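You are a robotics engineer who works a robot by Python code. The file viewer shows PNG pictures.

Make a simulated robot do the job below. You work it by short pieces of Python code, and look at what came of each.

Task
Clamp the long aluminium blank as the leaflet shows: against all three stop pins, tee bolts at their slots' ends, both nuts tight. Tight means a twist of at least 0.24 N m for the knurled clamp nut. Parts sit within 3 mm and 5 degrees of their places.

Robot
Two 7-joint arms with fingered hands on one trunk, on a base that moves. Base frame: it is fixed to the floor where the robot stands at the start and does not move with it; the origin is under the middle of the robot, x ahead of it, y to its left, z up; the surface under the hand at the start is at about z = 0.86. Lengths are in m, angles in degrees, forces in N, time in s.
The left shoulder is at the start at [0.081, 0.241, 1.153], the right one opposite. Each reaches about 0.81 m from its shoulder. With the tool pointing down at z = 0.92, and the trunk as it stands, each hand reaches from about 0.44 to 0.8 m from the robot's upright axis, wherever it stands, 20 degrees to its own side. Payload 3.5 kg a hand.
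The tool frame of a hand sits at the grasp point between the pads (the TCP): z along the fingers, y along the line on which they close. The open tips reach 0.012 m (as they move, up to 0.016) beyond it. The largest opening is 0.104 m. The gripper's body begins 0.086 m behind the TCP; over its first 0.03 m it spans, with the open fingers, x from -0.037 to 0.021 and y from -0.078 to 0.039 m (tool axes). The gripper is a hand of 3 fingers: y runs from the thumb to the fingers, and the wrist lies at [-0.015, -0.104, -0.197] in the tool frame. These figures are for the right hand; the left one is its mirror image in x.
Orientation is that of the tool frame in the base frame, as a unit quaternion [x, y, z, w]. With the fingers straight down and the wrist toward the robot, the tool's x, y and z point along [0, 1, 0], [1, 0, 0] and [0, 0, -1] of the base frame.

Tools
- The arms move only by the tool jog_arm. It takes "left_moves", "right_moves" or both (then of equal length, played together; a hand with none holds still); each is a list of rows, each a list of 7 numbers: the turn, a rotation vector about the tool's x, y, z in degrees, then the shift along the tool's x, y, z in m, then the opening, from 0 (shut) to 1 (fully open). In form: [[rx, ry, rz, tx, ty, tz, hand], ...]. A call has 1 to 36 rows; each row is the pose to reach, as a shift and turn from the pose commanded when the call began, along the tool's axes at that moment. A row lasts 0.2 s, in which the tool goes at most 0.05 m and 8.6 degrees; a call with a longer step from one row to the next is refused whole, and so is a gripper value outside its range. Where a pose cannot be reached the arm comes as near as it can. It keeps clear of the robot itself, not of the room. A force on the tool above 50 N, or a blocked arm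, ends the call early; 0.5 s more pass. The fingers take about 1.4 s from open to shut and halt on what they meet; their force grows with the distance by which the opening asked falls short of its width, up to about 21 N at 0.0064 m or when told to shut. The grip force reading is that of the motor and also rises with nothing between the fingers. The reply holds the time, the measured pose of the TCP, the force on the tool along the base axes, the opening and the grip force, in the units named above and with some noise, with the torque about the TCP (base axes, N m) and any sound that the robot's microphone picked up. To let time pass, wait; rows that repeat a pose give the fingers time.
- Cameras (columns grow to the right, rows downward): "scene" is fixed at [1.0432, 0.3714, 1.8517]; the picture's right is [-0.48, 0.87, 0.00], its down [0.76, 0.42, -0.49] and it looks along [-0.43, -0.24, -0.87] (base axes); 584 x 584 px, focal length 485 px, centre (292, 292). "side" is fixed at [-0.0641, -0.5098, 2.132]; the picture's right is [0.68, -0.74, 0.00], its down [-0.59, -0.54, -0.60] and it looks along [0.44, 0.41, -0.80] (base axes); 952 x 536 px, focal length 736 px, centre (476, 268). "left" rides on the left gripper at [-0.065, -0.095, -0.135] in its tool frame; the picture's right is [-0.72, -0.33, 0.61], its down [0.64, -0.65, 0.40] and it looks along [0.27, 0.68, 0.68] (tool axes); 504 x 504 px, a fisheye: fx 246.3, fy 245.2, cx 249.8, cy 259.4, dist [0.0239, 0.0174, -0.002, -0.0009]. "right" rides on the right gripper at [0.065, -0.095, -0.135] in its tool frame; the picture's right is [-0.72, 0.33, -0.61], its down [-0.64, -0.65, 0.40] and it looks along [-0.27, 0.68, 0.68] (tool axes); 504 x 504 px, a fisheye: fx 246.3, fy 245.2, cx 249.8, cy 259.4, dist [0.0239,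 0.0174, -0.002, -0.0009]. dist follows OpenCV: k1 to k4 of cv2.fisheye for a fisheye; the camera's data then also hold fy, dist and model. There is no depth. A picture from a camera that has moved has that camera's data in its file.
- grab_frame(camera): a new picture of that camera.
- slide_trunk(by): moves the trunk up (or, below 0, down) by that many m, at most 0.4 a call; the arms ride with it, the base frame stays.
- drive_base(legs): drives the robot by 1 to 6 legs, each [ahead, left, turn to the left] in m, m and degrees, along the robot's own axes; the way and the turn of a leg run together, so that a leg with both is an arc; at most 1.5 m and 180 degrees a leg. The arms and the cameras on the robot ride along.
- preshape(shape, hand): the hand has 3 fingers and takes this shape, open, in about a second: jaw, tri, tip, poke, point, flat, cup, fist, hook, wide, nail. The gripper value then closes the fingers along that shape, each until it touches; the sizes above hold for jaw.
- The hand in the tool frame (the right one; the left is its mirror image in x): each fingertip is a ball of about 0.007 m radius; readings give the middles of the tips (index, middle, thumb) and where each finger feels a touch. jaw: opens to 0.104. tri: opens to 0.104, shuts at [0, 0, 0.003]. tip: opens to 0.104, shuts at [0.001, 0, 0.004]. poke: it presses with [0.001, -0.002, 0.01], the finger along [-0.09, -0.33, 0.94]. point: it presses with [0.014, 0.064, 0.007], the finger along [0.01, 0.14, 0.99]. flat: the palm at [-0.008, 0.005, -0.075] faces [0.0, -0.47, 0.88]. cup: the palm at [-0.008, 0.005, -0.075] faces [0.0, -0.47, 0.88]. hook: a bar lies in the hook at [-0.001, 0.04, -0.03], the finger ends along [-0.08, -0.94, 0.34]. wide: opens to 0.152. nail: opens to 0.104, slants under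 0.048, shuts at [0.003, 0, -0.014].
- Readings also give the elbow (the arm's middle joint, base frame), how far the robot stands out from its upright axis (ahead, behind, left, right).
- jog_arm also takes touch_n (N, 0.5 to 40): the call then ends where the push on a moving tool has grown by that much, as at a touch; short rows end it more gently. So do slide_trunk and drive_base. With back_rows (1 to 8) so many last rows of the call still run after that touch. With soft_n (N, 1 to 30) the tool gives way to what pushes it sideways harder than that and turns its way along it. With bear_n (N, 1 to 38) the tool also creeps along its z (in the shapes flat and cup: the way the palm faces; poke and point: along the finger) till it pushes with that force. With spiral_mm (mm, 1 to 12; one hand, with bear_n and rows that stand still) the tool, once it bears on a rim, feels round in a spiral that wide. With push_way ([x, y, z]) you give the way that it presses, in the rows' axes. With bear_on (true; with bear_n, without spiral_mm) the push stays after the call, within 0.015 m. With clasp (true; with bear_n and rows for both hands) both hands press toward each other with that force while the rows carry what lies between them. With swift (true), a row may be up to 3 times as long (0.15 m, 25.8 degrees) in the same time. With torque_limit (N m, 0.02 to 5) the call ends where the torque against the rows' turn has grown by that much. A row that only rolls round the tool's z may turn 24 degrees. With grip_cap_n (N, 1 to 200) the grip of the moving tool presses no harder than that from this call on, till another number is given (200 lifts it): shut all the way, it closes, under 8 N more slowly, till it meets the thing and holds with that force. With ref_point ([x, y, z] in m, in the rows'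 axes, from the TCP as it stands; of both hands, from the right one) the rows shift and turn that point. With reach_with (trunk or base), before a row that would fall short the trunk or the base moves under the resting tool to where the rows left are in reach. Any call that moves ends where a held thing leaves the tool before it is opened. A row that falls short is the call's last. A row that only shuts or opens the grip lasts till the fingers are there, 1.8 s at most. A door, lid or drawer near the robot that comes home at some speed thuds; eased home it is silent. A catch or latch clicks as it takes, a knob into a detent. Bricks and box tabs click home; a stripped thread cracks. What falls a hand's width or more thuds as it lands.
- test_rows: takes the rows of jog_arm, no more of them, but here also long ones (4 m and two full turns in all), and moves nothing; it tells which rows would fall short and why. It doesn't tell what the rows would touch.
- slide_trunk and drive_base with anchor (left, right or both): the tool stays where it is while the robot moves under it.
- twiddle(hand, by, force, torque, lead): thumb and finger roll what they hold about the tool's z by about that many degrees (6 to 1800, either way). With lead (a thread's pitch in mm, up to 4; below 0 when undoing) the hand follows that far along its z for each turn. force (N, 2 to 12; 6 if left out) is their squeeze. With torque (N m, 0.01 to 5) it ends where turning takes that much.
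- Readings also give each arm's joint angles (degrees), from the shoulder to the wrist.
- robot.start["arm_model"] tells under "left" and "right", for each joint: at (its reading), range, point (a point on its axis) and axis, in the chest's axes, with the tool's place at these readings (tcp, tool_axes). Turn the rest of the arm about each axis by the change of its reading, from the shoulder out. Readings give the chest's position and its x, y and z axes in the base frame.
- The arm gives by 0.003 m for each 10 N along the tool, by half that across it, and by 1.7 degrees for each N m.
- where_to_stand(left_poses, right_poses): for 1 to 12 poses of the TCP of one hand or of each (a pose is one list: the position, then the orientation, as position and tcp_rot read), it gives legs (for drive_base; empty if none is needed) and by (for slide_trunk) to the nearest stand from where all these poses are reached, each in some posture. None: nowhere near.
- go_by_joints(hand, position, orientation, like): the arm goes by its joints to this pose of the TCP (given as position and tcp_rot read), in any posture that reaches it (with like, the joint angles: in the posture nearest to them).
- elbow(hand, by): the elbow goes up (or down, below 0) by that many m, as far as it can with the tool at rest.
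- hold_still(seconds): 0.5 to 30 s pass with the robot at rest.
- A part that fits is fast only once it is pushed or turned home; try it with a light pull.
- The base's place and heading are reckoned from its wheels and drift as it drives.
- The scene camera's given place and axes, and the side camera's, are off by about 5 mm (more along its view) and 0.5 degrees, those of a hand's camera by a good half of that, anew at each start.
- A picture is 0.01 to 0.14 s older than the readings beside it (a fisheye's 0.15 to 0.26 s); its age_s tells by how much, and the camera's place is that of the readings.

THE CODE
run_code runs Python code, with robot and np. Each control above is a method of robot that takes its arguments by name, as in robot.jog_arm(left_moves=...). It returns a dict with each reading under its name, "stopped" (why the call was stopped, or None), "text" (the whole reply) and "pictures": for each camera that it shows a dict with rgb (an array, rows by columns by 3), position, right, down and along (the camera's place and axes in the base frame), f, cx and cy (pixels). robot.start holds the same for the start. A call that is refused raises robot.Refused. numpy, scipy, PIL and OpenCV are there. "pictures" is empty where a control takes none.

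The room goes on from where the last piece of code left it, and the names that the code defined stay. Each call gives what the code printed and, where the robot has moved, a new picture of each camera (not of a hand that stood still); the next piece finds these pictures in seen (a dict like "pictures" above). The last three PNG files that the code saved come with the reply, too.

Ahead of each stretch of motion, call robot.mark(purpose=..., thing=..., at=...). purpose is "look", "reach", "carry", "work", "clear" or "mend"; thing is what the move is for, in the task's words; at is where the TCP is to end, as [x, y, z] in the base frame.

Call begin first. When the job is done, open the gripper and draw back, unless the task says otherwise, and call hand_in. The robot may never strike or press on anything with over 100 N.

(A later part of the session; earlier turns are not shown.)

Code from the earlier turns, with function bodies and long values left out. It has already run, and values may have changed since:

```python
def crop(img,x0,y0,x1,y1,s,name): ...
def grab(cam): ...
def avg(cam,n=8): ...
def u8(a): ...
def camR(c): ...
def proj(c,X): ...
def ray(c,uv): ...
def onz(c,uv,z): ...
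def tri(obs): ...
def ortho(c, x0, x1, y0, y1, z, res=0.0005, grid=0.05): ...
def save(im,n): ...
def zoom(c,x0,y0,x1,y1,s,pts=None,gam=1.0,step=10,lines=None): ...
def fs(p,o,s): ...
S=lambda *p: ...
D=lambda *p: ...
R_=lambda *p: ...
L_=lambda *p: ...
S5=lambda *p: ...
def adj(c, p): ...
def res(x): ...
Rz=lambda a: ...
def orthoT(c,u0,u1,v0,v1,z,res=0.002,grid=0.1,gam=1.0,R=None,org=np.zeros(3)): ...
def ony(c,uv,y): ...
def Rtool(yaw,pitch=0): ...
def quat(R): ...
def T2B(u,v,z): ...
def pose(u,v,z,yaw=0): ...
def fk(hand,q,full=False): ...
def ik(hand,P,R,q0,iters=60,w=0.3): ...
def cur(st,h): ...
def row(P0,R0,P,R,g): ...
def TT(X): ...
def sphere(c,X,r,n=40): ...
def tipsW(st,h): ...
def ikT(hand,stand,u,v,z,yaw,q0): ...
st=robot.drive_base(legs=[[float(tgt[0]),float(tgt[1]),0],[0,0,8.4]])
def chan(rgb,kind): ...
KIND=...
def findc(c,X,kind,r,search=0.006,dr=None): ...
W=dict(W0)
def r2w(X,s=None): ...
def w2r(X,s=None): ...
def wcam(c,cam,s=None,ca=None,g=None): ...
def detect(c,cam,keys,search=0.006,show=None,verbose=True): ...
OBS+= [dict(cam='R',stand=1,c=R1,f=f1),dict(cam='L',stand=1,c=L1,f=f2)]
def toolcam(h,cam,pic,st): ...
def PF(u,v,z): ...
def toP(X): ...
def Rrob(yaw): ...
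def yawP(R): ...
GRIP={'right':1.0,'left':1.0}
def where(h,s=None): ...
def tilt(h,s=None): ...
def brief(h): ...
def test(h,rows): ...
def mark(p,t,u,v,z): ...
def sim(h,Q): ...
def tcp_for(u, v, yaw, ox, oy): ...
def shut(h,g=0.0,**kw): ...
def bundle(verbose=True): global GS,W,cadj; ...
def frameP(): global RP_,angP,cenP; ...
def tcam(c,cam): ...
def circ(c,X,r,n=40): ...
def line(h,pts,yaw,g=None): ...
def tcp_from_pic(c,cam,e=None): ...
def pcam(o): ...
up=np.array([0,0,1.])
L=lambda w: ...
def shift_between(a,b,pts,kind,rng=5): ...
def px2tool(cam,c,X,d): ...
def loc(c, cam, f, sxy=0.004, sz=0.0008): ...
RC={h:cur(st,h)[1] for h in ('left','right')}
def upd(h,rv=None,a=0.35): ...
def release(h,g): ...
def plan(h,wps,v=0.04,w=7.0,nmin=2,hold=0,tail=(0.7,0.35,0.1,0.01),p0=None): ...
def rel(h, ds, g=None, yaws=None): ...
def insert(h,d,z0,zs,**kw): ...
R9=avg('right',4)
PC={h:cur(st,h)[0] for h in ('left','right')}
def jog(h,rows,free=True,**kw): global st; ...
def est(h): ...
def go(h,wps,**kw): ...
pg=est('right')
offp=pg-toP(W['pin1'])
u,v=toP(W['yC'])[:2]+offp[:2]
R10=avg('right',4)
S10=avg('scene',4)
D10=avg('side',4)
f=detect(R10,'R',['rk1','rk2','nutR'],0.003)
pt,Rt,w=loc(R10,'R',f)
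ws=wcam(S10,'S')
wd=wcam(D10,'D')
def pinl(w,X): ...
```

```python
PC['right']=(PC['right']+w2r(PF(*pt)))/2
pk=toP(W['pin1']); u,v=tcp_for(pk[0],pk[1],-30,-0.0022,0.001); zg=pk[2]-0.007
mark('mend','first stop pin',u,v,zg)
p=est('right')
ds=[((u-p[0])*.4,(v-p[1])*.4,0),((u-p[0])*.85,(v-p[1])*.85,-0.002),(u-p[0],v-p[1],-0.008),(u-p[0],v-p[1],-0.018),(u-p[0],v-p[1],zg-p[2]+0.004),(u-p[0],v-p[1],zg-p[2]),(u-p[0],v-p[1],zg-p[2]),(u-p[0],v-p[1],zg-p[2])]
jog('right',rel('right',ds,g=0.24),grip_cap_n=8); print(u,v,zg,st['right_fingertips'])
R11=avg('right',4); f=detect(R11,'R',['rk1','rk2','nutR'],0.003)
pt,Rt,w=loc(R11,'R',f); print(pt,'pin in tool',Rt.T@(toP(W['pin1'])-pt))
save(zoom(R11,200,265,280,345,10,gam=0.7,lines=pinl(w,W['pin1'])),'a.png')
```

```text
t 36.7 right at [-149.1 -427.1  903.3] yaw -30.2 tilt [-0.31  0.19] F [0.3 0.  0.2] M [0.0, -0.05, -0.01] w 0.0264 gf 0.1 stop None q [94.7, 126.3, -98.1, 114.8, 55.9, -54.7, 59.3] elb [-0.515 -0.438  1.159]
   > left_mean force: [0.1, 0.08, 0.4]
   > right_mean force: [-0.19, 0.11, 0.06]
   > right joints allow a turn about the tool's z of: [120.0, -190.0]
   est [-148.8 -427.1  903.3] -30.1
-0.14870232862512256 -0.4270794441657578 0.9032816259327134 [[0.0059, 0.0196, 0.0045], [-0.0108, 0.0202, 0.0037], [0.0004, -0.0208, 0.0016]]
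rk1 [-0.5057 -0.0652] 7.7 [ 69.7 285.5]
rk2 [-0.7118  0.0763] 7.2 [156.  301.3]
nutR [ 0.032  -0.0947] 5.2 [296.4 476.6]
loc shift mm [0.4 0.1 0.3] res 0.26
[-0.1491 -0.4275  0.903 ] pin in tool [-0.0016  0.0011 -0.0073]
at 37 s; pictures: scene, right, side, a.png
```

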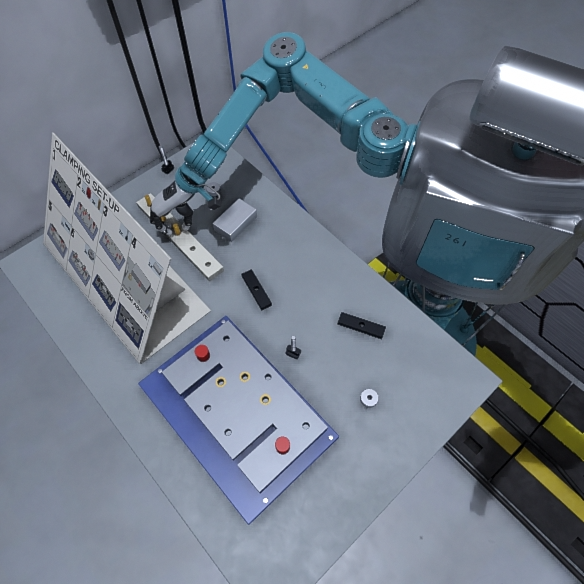

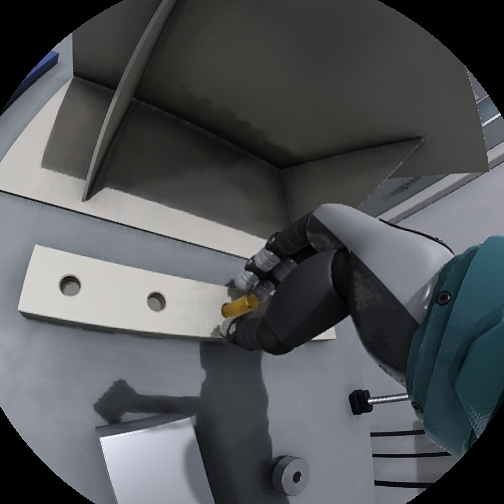

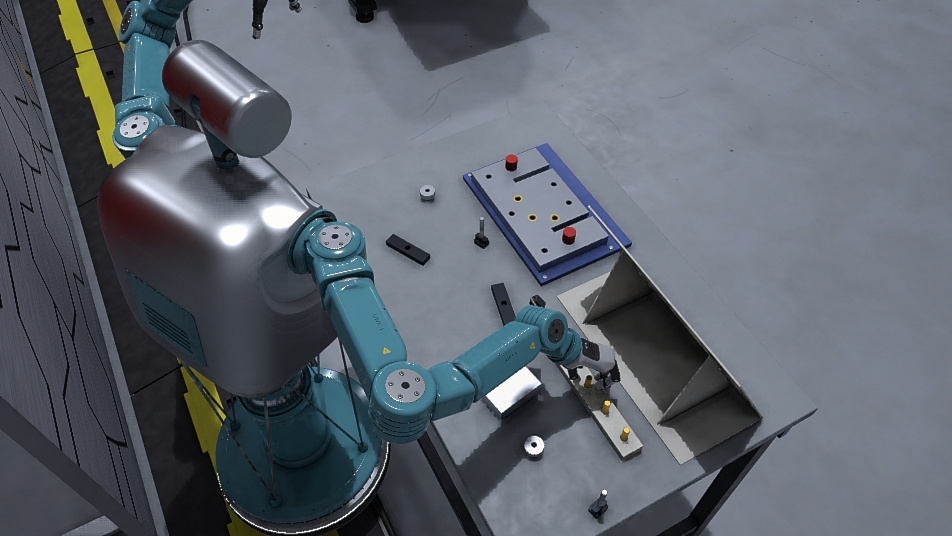

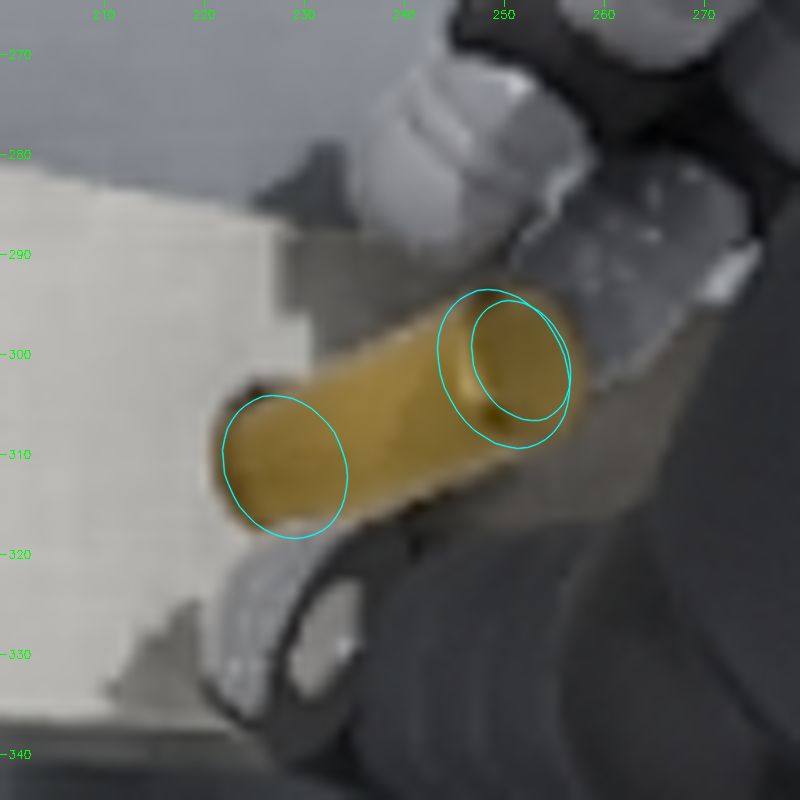

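```python
OBS.append(dict(cam='R',stand=1,c=R11,f=f))
jog('right',[[0,0,0,0,0,0,0]],grip_cap_n=8); print(st['right_fingertips'])
R12=avg('right',4)
save(zoom(R12,200,265,280,345,10,gam=0.7,lines=pinl(w,W['pin1'])),'a.png')
```

```text
t 38.1 right at [-149.1 -427.2  903.3] yaw -30.2 tilt [-0.31  0.19] F [ 0.3  0.4 -0.3] M [0.01, -0.01, -0.02] w 0.0039 gf 8.0 stop None q [94.7, 126.3, -98.1, 114.8, 56.0, -54.7, 59.3] elb [-0.515 -0.438  1.159]
   > left_mean force: [0.09, -0.15, 0.05]
   > right_mean force: [0.16, -0.03, 0.05]
   > right_touch: [[0.0015, 0.0043, 0.0043], [-0.0068, 0.0053, 0.0044], [-0.0009, -0.0045, 0.0033]]
   > right joints allow a turn about the tool's z of: [120.0, -190.0]
   est [-148.9 -427.1  903.3] -30.1
[[0.0062, 0.0078, 0.0041], [-0.0109, 0.0094, 0.0037], [0.0001, -0.011, 0.0027]]
at 38 s; pictures: scene, right, side, a.png
```

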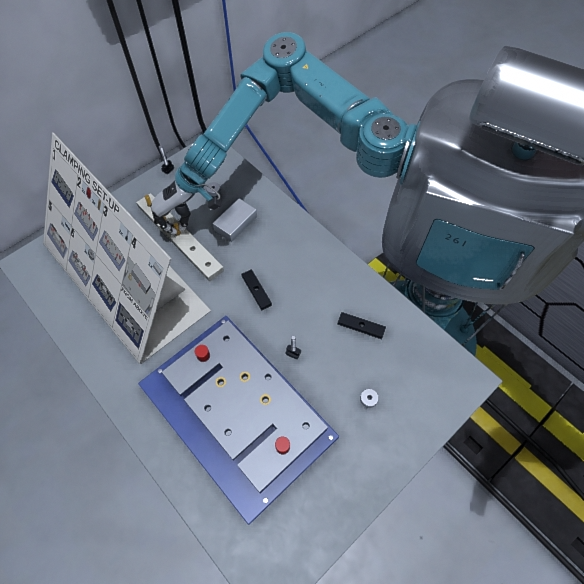

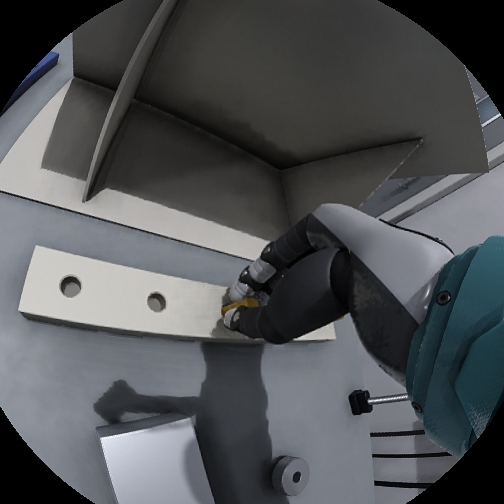

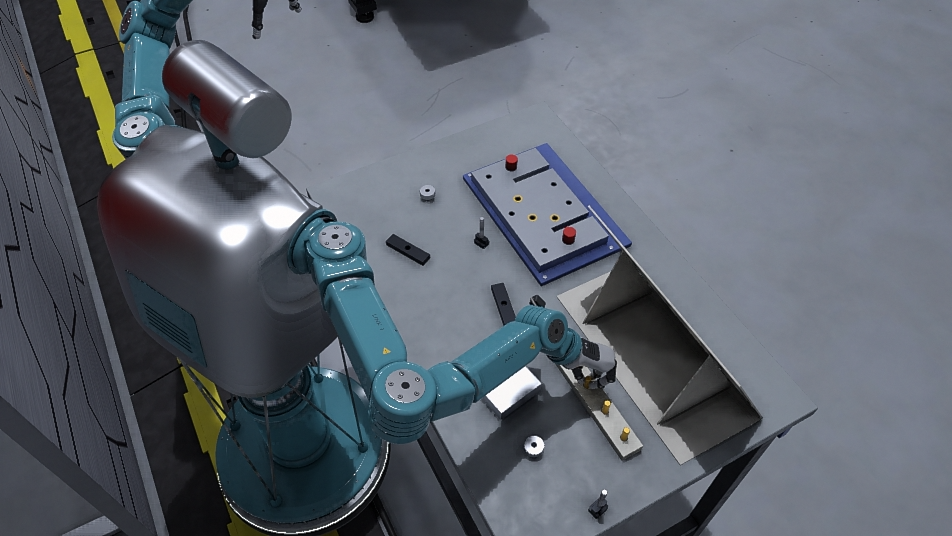

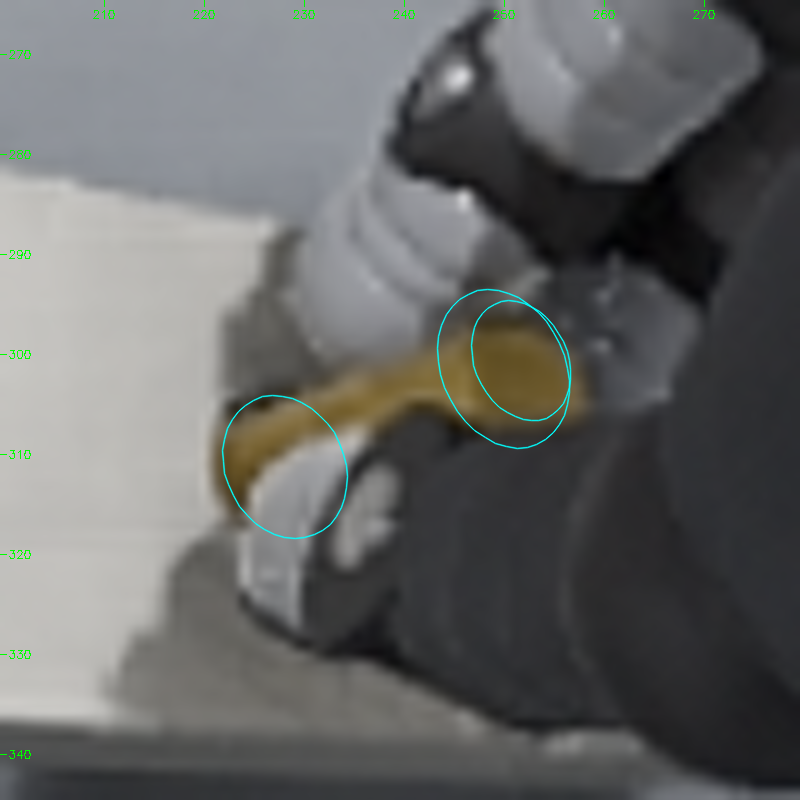

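```python
mark('carry','first stop pin',-0.035,0.034,0.918)
s=Rtool(-30)@np.array([0.0007,0.0016,0])
jog('right',rel('right',[(s[0]*.7,s[1]*.7,0),(s[0],s[1],0.001),(s[0],s[1],0.004),(s[0],s[1],0.009),(s[0],s[1],0.016),(s[0],s[1],0.023)]),grip_cap_n=8); print(st['right_fingertips'])
R13=avg('right',4); tc=tcam(R13,'R')
def pint(c,x,y,zt,ln): return [circ(c,[x,y,zt],.0045),circ(c,[x,y,zt+.002],.006),circ(c,[x,y,zt+ln],.006)]
save(np.hstack([zoom(R13,200,275,280,345,10,gam=0.7,lines=pint(tc,-.0024,-.0003,-.0085,.04)),zoom(avg('scene',3),155,200,190,235,20,gam=0.7)]),'a.png')
```

```text
t 39.8 right at [-147.1 -427.   926.2] yaw -30.2 tilt [-0.31  0.19] F [ 0.3 -0.1 -0.7] M [0.0, -0.01, 0.02] w 0.0031 gf 7.6 stop None q [93.6, 126.7, -93.1, 115.2, 59.6, -57.6, 56.8] elb [-0.517 -0.436  1.168]
   > right_touch: [[0.0021, 0.0042, 0.0033], [-0.0082, 0.0045, 0.0041], [-0.0024, -0.0043, 0.0028]]
   > right joints allow a turn about the tool's z of: [100.0, -170.0]
   est [-147.1 -427.2  926.3] -30.1
[[0.0055, 0.0058, 0.0042], [-0.0117, 0.008, 0.0044], [0.0007, -0.0104, 0.003]]
at 40 s; pictures: scene, right, side, a.png
```

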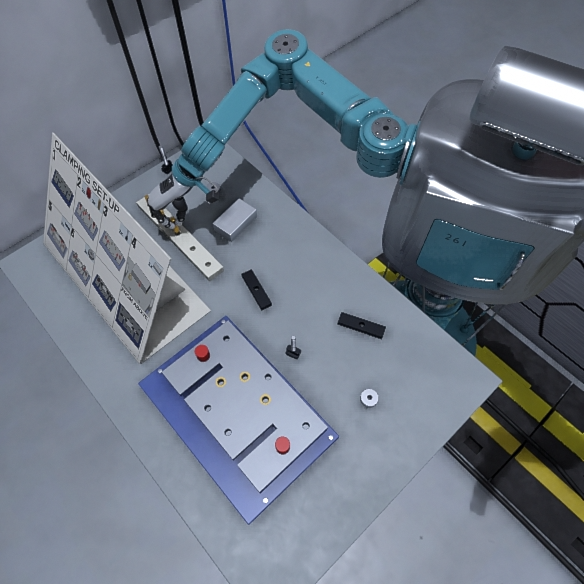

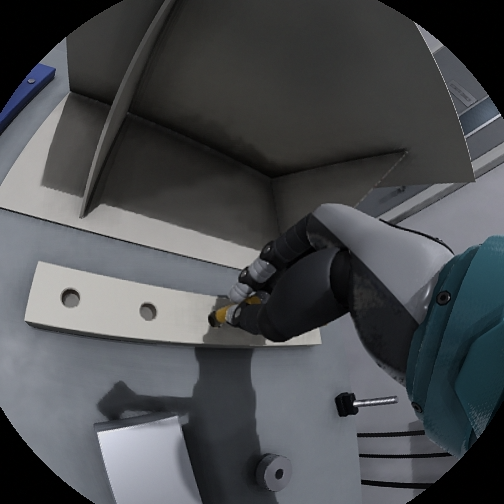

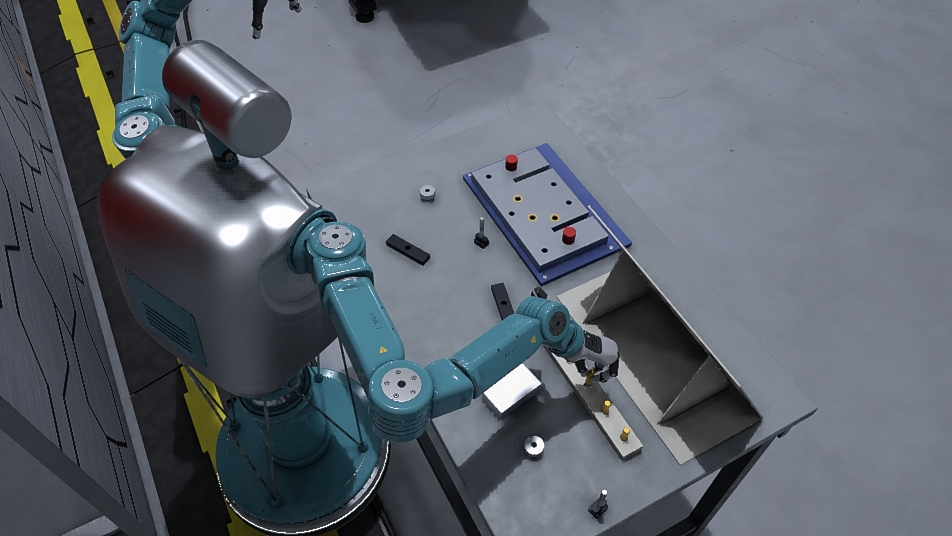

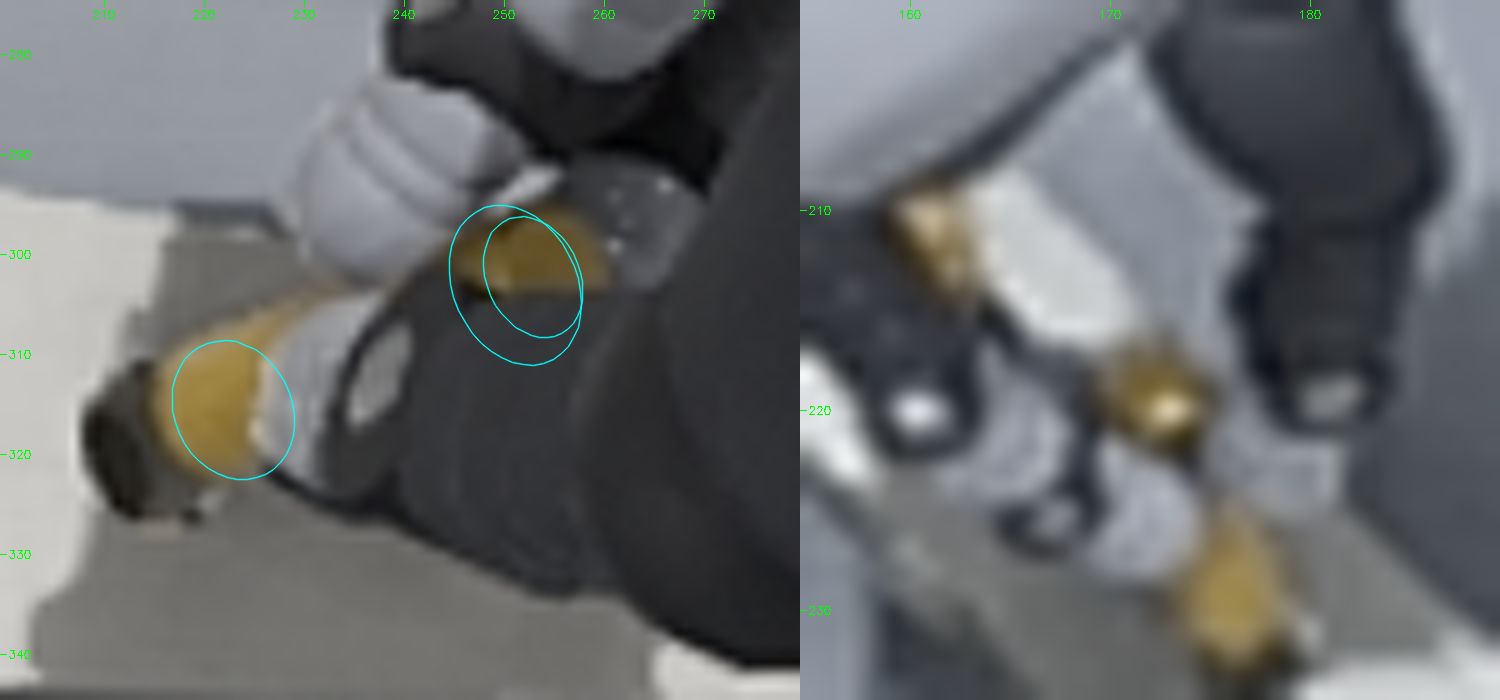

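```python
pk=toP(W['yC']); u,v=tcp_for(pk[0],pk[1],-30,-0.0025,0.0002)
go('right',[(-0.138,-0.38,0.955,-30,0),(-0.095,-0.19,0.975,-30,0),(-0.05,-0.02,0.966,-30,0),(u,v,0.945,-30,0)],hold=2,grip_cap_n=8)
print(u,v,st['right_fingertips'])
R14=avg('right',4); S14=avg('scene',4); D14=avg('side',4)
f=detect(R14,'R',['yC','h2','h3','h5','yB'],0.003,'b.png')
save(np.hstack([zoom(R14,195,275,275,345,8,gam=0.7,lines=pint(tc,-.0025,.0002,-.0095,.045)),zoom(S14,245,375,285,410,16,gam=0.7),zoom(D14,502,170,537,205,16,gam=0.7)]),'a.png')
```

```text
18 rows: every row is in reach
t 43.4 right at [-33.3  34.7 944.2] yaw -30.2 tilt [0.27 0.22] F [-0.8  0.7  0. ] M [0.04, 0.04, 0.03] w 0.0031 gf 7.9 stop None q [93.6, 44.9, -82.7, 100.0, 50.4, -105.7, 105.9] elb [-0.2   -0.2    1.128]
   > left_mean force: [0.09, 0.1, 0.24]
   > right_mean force: [0.23, 0.02, -0.74]
   > right_touch: [[0.0021, 0.004, 0.0042], [-0.0086, 0.0041, 0.0039], [-0.0025, -0.0044, 0.0032]]
   > right joints allow a turn about the tool's z of: [100.0, -190.0]
   est [-33.7  34.6 944.6] -30.1
-0.03407913638016952 0.03441690078164313 [[0.0065, 0.006, 0.004], [-0.0116, 0.0091, 0.0042], [0.0007, -0.0104, 0.003]]
yC [ 1.1074 -0.1539] 3.4 [214.9 318.7]
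h2 [0.646  0.5875] 4.6 [246.2 358. ]
h3 [ 2.232  -0.6713] 3.8 [104.4 335.3]
h5 [0.2812 0.8865] 5.7 [211.5 229.3]
yB [-4.5624  2.2594] 0.2 [268.2 328.6]
at 43 s; pictures: scene, right, side, b.png, a.png
```

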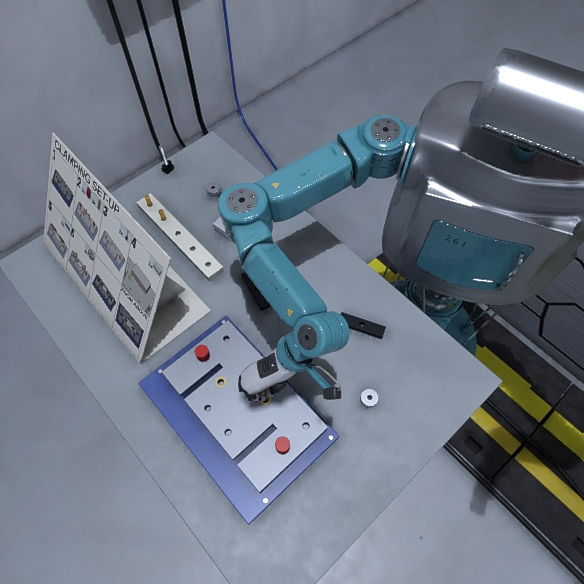

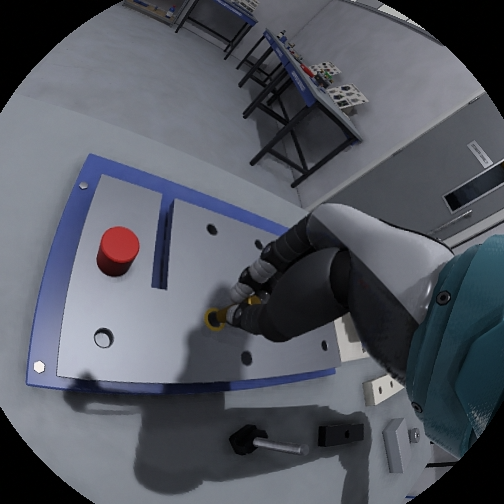

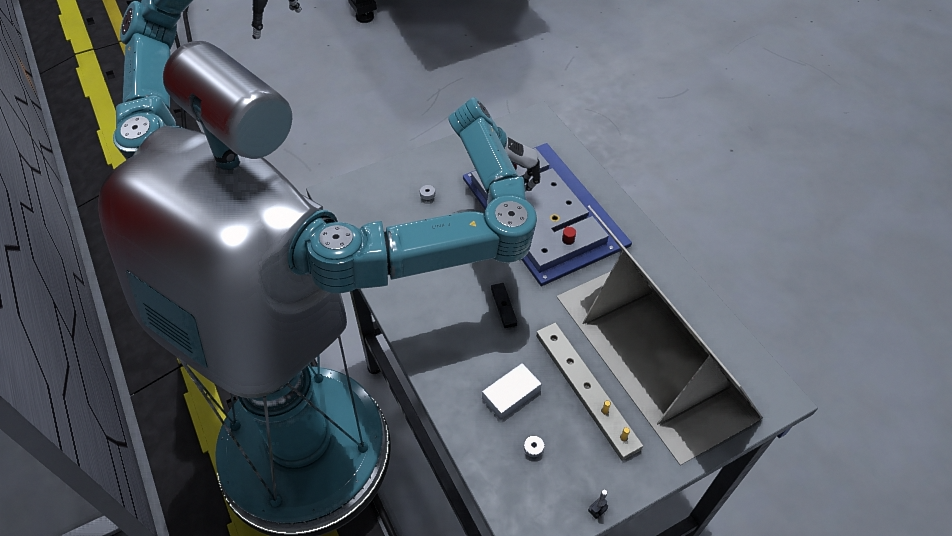

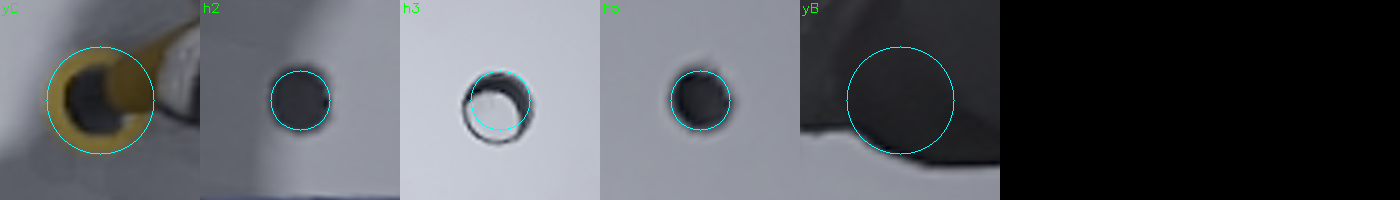

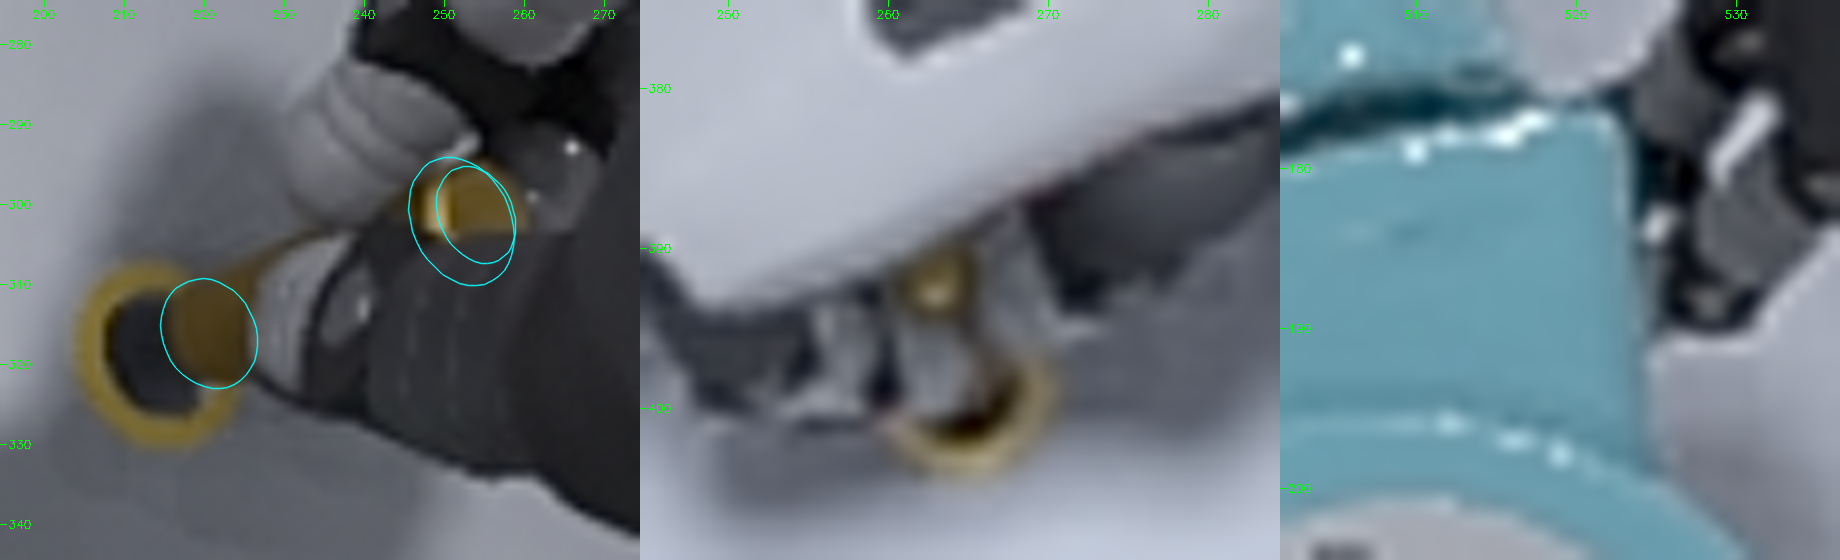

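```python
f={k:f[k] for k in ['yC','h2','h5']}; OBS.append(dict(cam='R',stand=1,c=R14,f=f))
pt,Rt,w=loc(R14,'R',f); print(pt)
pe=(pt+est('right'))/2; d=np.array([u,v])-pe[:2]; print(d)
insert('right',d,pe[2],[0.941,0.938,0.9355,0.933,0.930,0.927,0.924,0.9215,0.919,0.917,0.915,0.913,0.9115],touch_n=3,grip_cap_n=8)
R15=avg('right',4)
save(zoom(R15,195,275,275,345,10,gam=0.7,lines=pint(tc,-.0025,.0002,-.0095,.045)),'a.png')
```

```text
loc shift mm [-0.9 -0.1  0.2] res 0.48
[-0.034   0.0338  0.9451]
[-0.0003  0.0002]
t 46.2 right at [-35.2  35.4 918.5] yaw -30.2 tilt [0.27 0.22] F [ 1.9  2.7 -1.3] M [-0.01, -0.01, -0.04] w 0.0031 gf 8.2 stop stopped in row 12 (right hand): the force on the tool changed by as much as was asked; the commanded pose now lies on the row's line, as far along as the tool got q [90.6, 44.8, -83.5, 99.9, 48.1, -103.6, 107.4] elb [-0.203 -0.198  1.117]
   > right_touch: [[0.0018, 0.0043, 0.0042], [-0.0076, 0.0057, 0.004], [-0.0024, -0.0039, 0.0027]]
   > right joints allow a turn about the tool's z of: [100.0, -190.0]
   > stopped in row 12 (right hand): the force on the tool changed by as much as was asked; the commanded pose now lies on the row's line, as far along as the tool got
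   est [-34.3  35.  918.5] -30.1
at 46 s; pictures: scene, right, side, a.png
```

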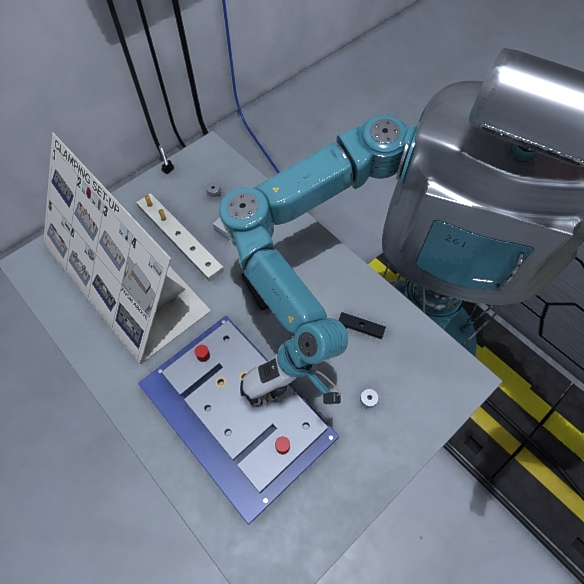

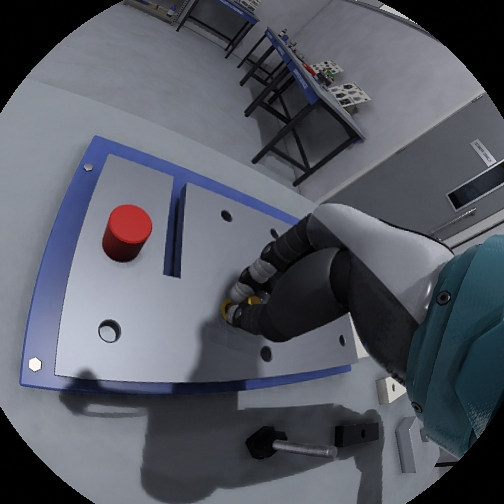

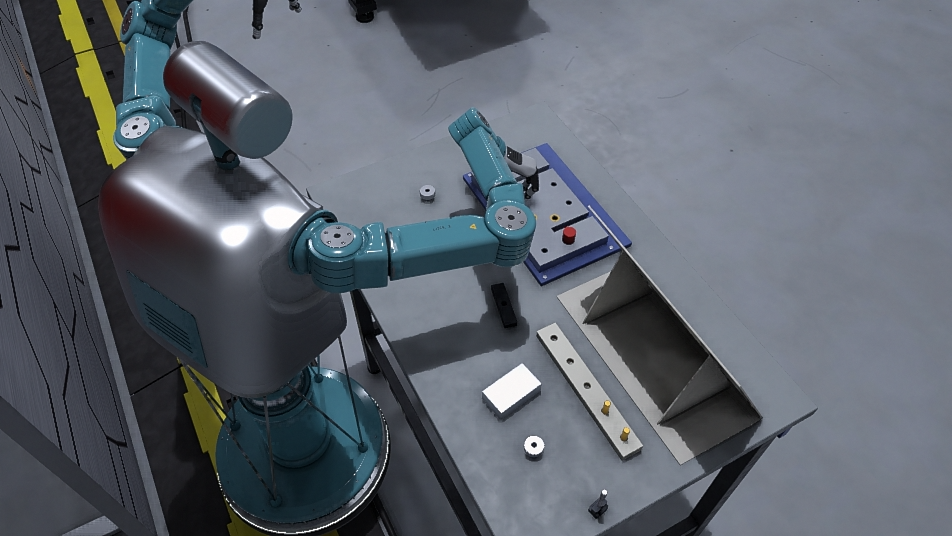

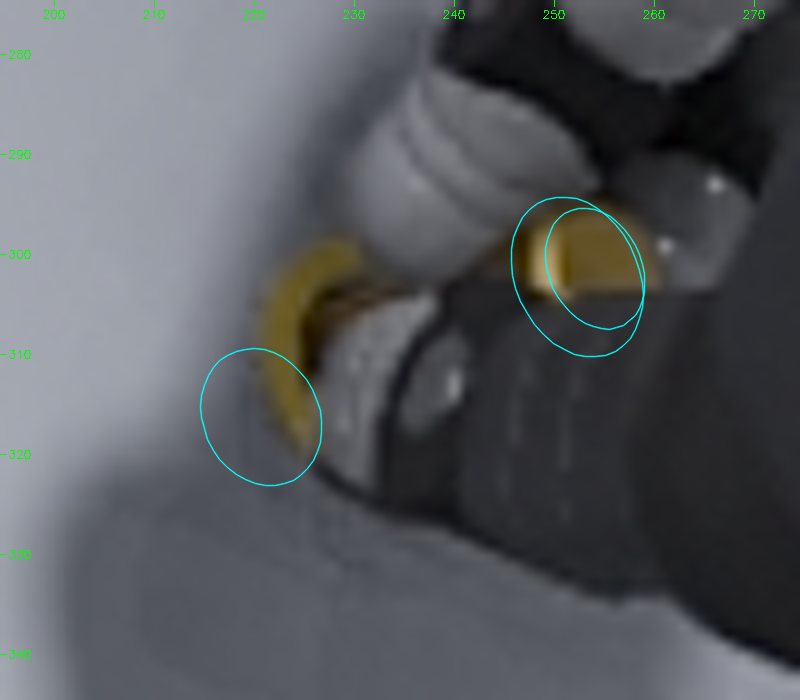

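```python
mark('clear','first stop pin',-0.034,0.035,0.95)
release('right',0.24)
R16=avg('right',4); S16=avg('scene',4)
f=detect(R16,'R',['h2','h5','scr2'],0.003); OBS.append(dict(cam='R',stand=1,c=R16,f=f))
pt,Rt,w=loc(R16,'R',f); print(pt)
X=W['yC']; ws=wcam(S16,'S')
def pinp(w,X,hs): return [circ(w,X,.006)]+[circ(w,X+h*up,.0045) for h in hs]
save(np.hstack([zoom(R16,205,275,275,335,12,gam=0.7,lines=pinp(w,X,[.024,.028])),zoom(S16,245,380,281,416,20,gam=0.7,lines=pinp(ws,X,[.024,.028]))]),'a.png')
```

```text
t 47.6 right at [-34.8  34.9 920.5] yaw -30.3 tilt [0.19 0.31] F [ 0.7 -0.5  0. ] M [-0.01, 0.01, 0.01] w 0.0235 gf 0.0 stop None q [90.6, 44.9, -83.4, 100.0, 48.2, -103.8, 107.4] elb [-0.201 -0.199  1.114]
   > left_mean force: [0.09, 0.07, -0.21]
   > right_mean force: [0.67, 0.66, -0.31]
   > right joints allow a turn about the tool's z of: [100.0, -190.0]
   est [-34.5  35.  919.1] -30.1
h2 [ 0.3796 -0.0302] 3.3 [264.3 353.9]
h5 [1.8002 0.6077] 5.8 [224.5 215.4]
scr2 [1.1659 1.0797] 6.8 [ 33.2 362.7]
loc shift mm [-0.9 -1.1 -0.8] res 0.56
[-0.0349  0.0336  0.9201]
at 48 s; pictures: scene, right, side, a.png
```

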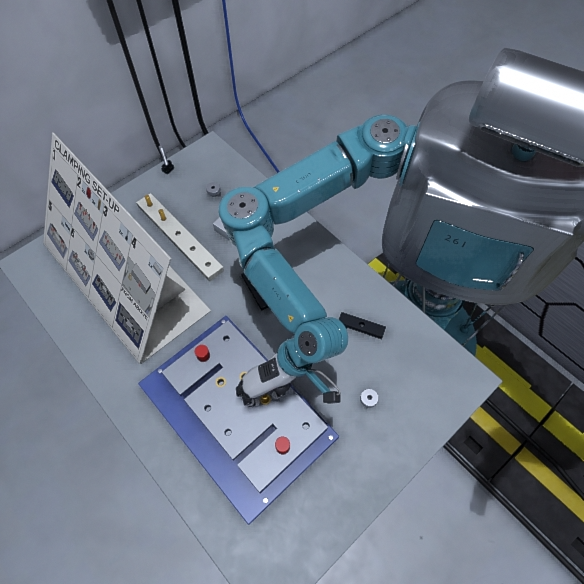

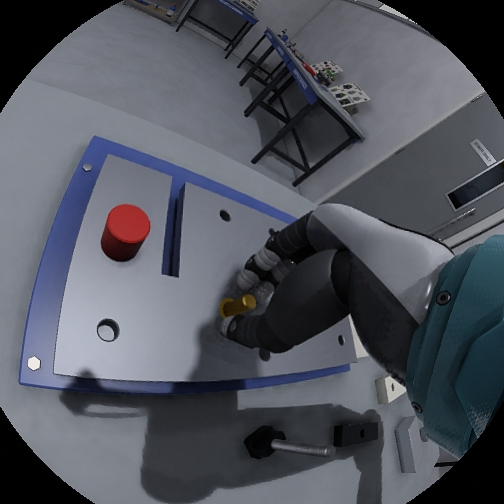

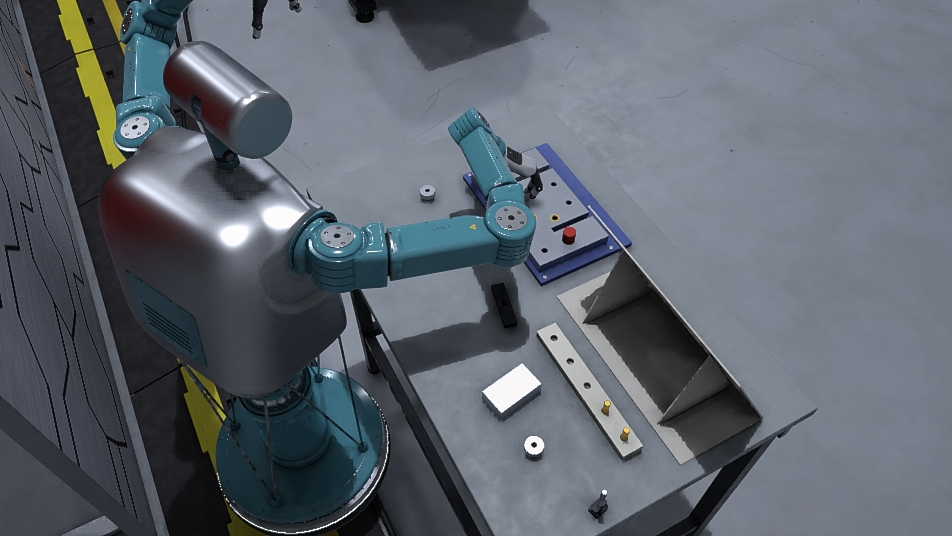

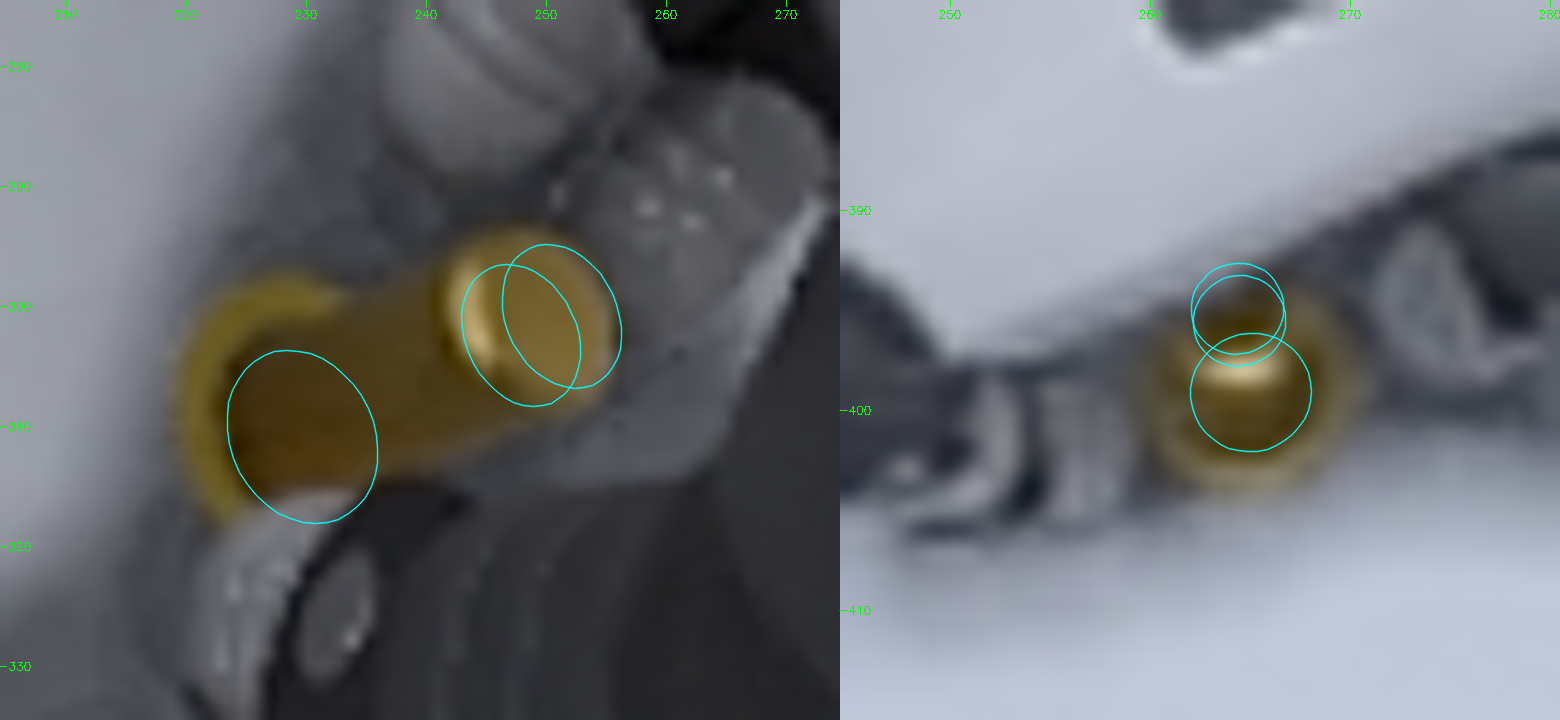

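```python
bundle(False)
def to_pin(k,name):
    global u,v,zg,w,pt,Rt,Rk,fk_
    pg=est('right'); pk=toP(W[k]); u,v=tcp_for(pk[0],pk[1],-30,-0.0024,0.0002); zg=pk[2]-0.007
    mark('reach',name,u,v,zg)
    mid=[(-0.06,-0.05,0.962,-30,.24)] if pg[1]>0 else []
    go('right',[(pg[0],pg[1],0.942,-30,.24)]+mid+[(-0.10,-0.2,0.966,-30,.24),(-0.143,v+0.075,0.952,-30,.24),(u,v,0.932,-30,.24),(u,v,zg,-30,.24)],tail=(0.7,0.45,0.25,0.1,0.01),hold=1)
    Rk=avg('right',4); w=wcam(Rk,'R')
    ks=[q for q in ['rk1','rk2','rk3','rk4','nutR'] if q in W and 12<proj(w,W[q])[0]<490 and np.hypot(*(proj(w,W[q])-[250,259]))<262]
    fk_=detect(Rk,'R',ks,0.003)
    pt,Rt,w=loc(Rk,'R',fk_); print(pt,'pin in tool',Rt.T@(pk-pt))
    X,s=findc(w,W[k]+0.001*up,'y',0.0058,0.003); print('top seen in tool',Rt.T@(toP(X)-pt),s)
    save(zoom(Rk,200,265,280,345,10,gam=0.7,lines=pinl(w,W[k])),'a.png')
W['rk3']=W['pin1'].copy(); W['rk3'][2]=W['rk2'][2]; KIND['rk3']=KIND['rk4']=('d',0.007)
OBS[0]['f'].update(detect(S16,'S',['rk3'],0.003)); OBS[1]['f'].update(detect(D14,'D',['rk3'],0.003)); bundle(False)
for k in ['rk1','rk2','rk3','pin1','pin2','pin3']: print(k,toP(W[k])*1000)
to_pin('pin2','second stop pin')
```

```text
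rk3 [-0.2658 -0.7758] 7.0 [177.5 232.7]
rk3 [-0.315  -0.3174] 8.1 [586.7 385.3]
rk1 [-149.5888 -310.2321  878.7307]
rk2 [-149.2389 -369.9275  878.5558]
rk3 [-149.2529 -430.2972  878.8348]
pin1 [-148.9213 -429.8252  910.031 ]
pin2 [-149.1427 -489.499   909.8457]
pin3 [-148.5619 -549.1474  909.5094]
21 rows: every row is in reach
t 51.9 right at [-146.4 -487.3  904.9] yaw -30.0 tilt [-0.09 -0.07] F [-0.4  0.7  0.7] M [0.01, 0.0, 0.01] w 0.0232 gf 0.0 stop None q [94.4, 126.7, -97.9, 103.0, 64.1, -48.2, 45.8] elb [-0.521 -0.435  1.162]
   > right joints allow a turn about the tool's z of: [160.0, -110.0]
   est [-147.2 -487.3  904. ] -30.0
rk2 [ 0.2097 -1.0902] 7.7 [ 68.4 289.1]
rk3 [ 0.5069 -0.251 ] 7.1 [154.3 304.9]
nutR [ 1.3011 -1.1967] 3.9 [238.1 502.6]
loc shift mm [-0.8  1.   0.7] res 0.57
[-0.1473 -0.4879  0.9062] pin in tool [-0.0023 -0.0008 -0.0036]
top seen in tool [-0.002  -0.0012 -0.0046] 2.4977987
at 52 s; pictures: scene, right, side, a.png
```

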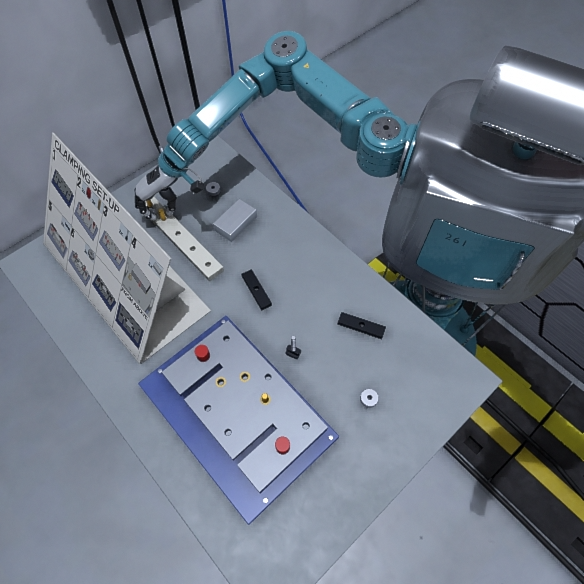

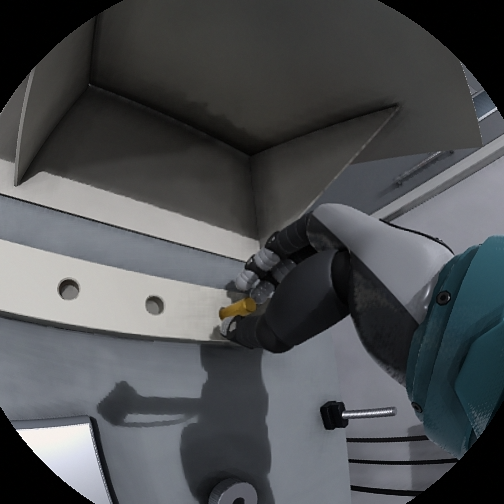

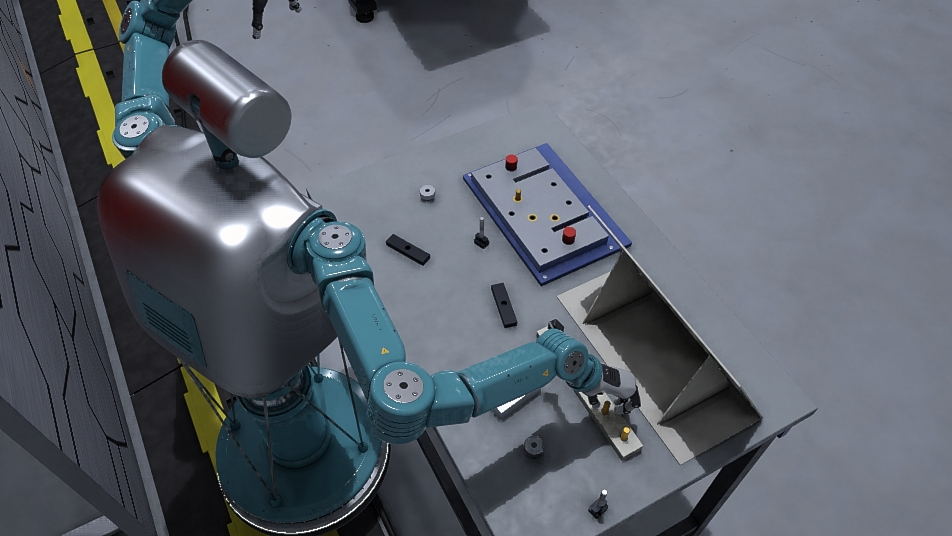

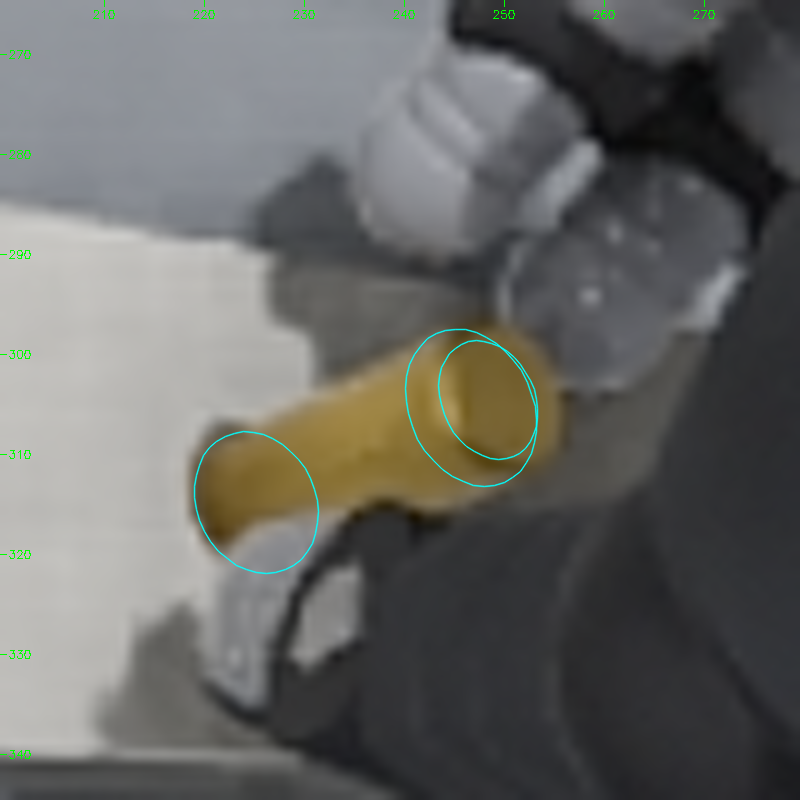

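```python
s=Rtool(-30)@np.array([0,-0.0008,0.002])
jog('right',rel('right',[s,s],g=[0.22,0]),grip_cap_n=8); print(st['right_fingertips'])
Rk=avg('right',4)
save(zoom(Rk,200,265,280,345,10,gam=0.7,lines=pint(tc,-.0025,.0002,-.0095,.045)),'a.png')
```

```text
t 53.4 right at [-147.  -487.1  901.5] yaw -30.0 tilt [-0.09 -0.07] F [-0.   0.6  0. ] M [0.01, -0.02, -0.01] w 0.0043 gf 4.7 stop None q [94.4, 126.8, -98.4, 103.2, 63.6, -47.9, 46.3] elb [-0.516 -0.434  1.164]
   > right_touch: [[0.0018, 0.0046, 0.0037], [-0.007, 0.0035, 0.0042], [-0.0009, -0.0049, 0.0034]]
   > right joints allow a turn about the tool's z of: [160.0, -110.0]
   est [-147.6 -487.   901.8] -30.0
[[0.0059, 0.0078, 0.0045], [-0.0111, 0.008, 0.0038], [0.0001, -0.011, 0.0025]]
at 53 s; pictures: scene, right, side, a.png
```

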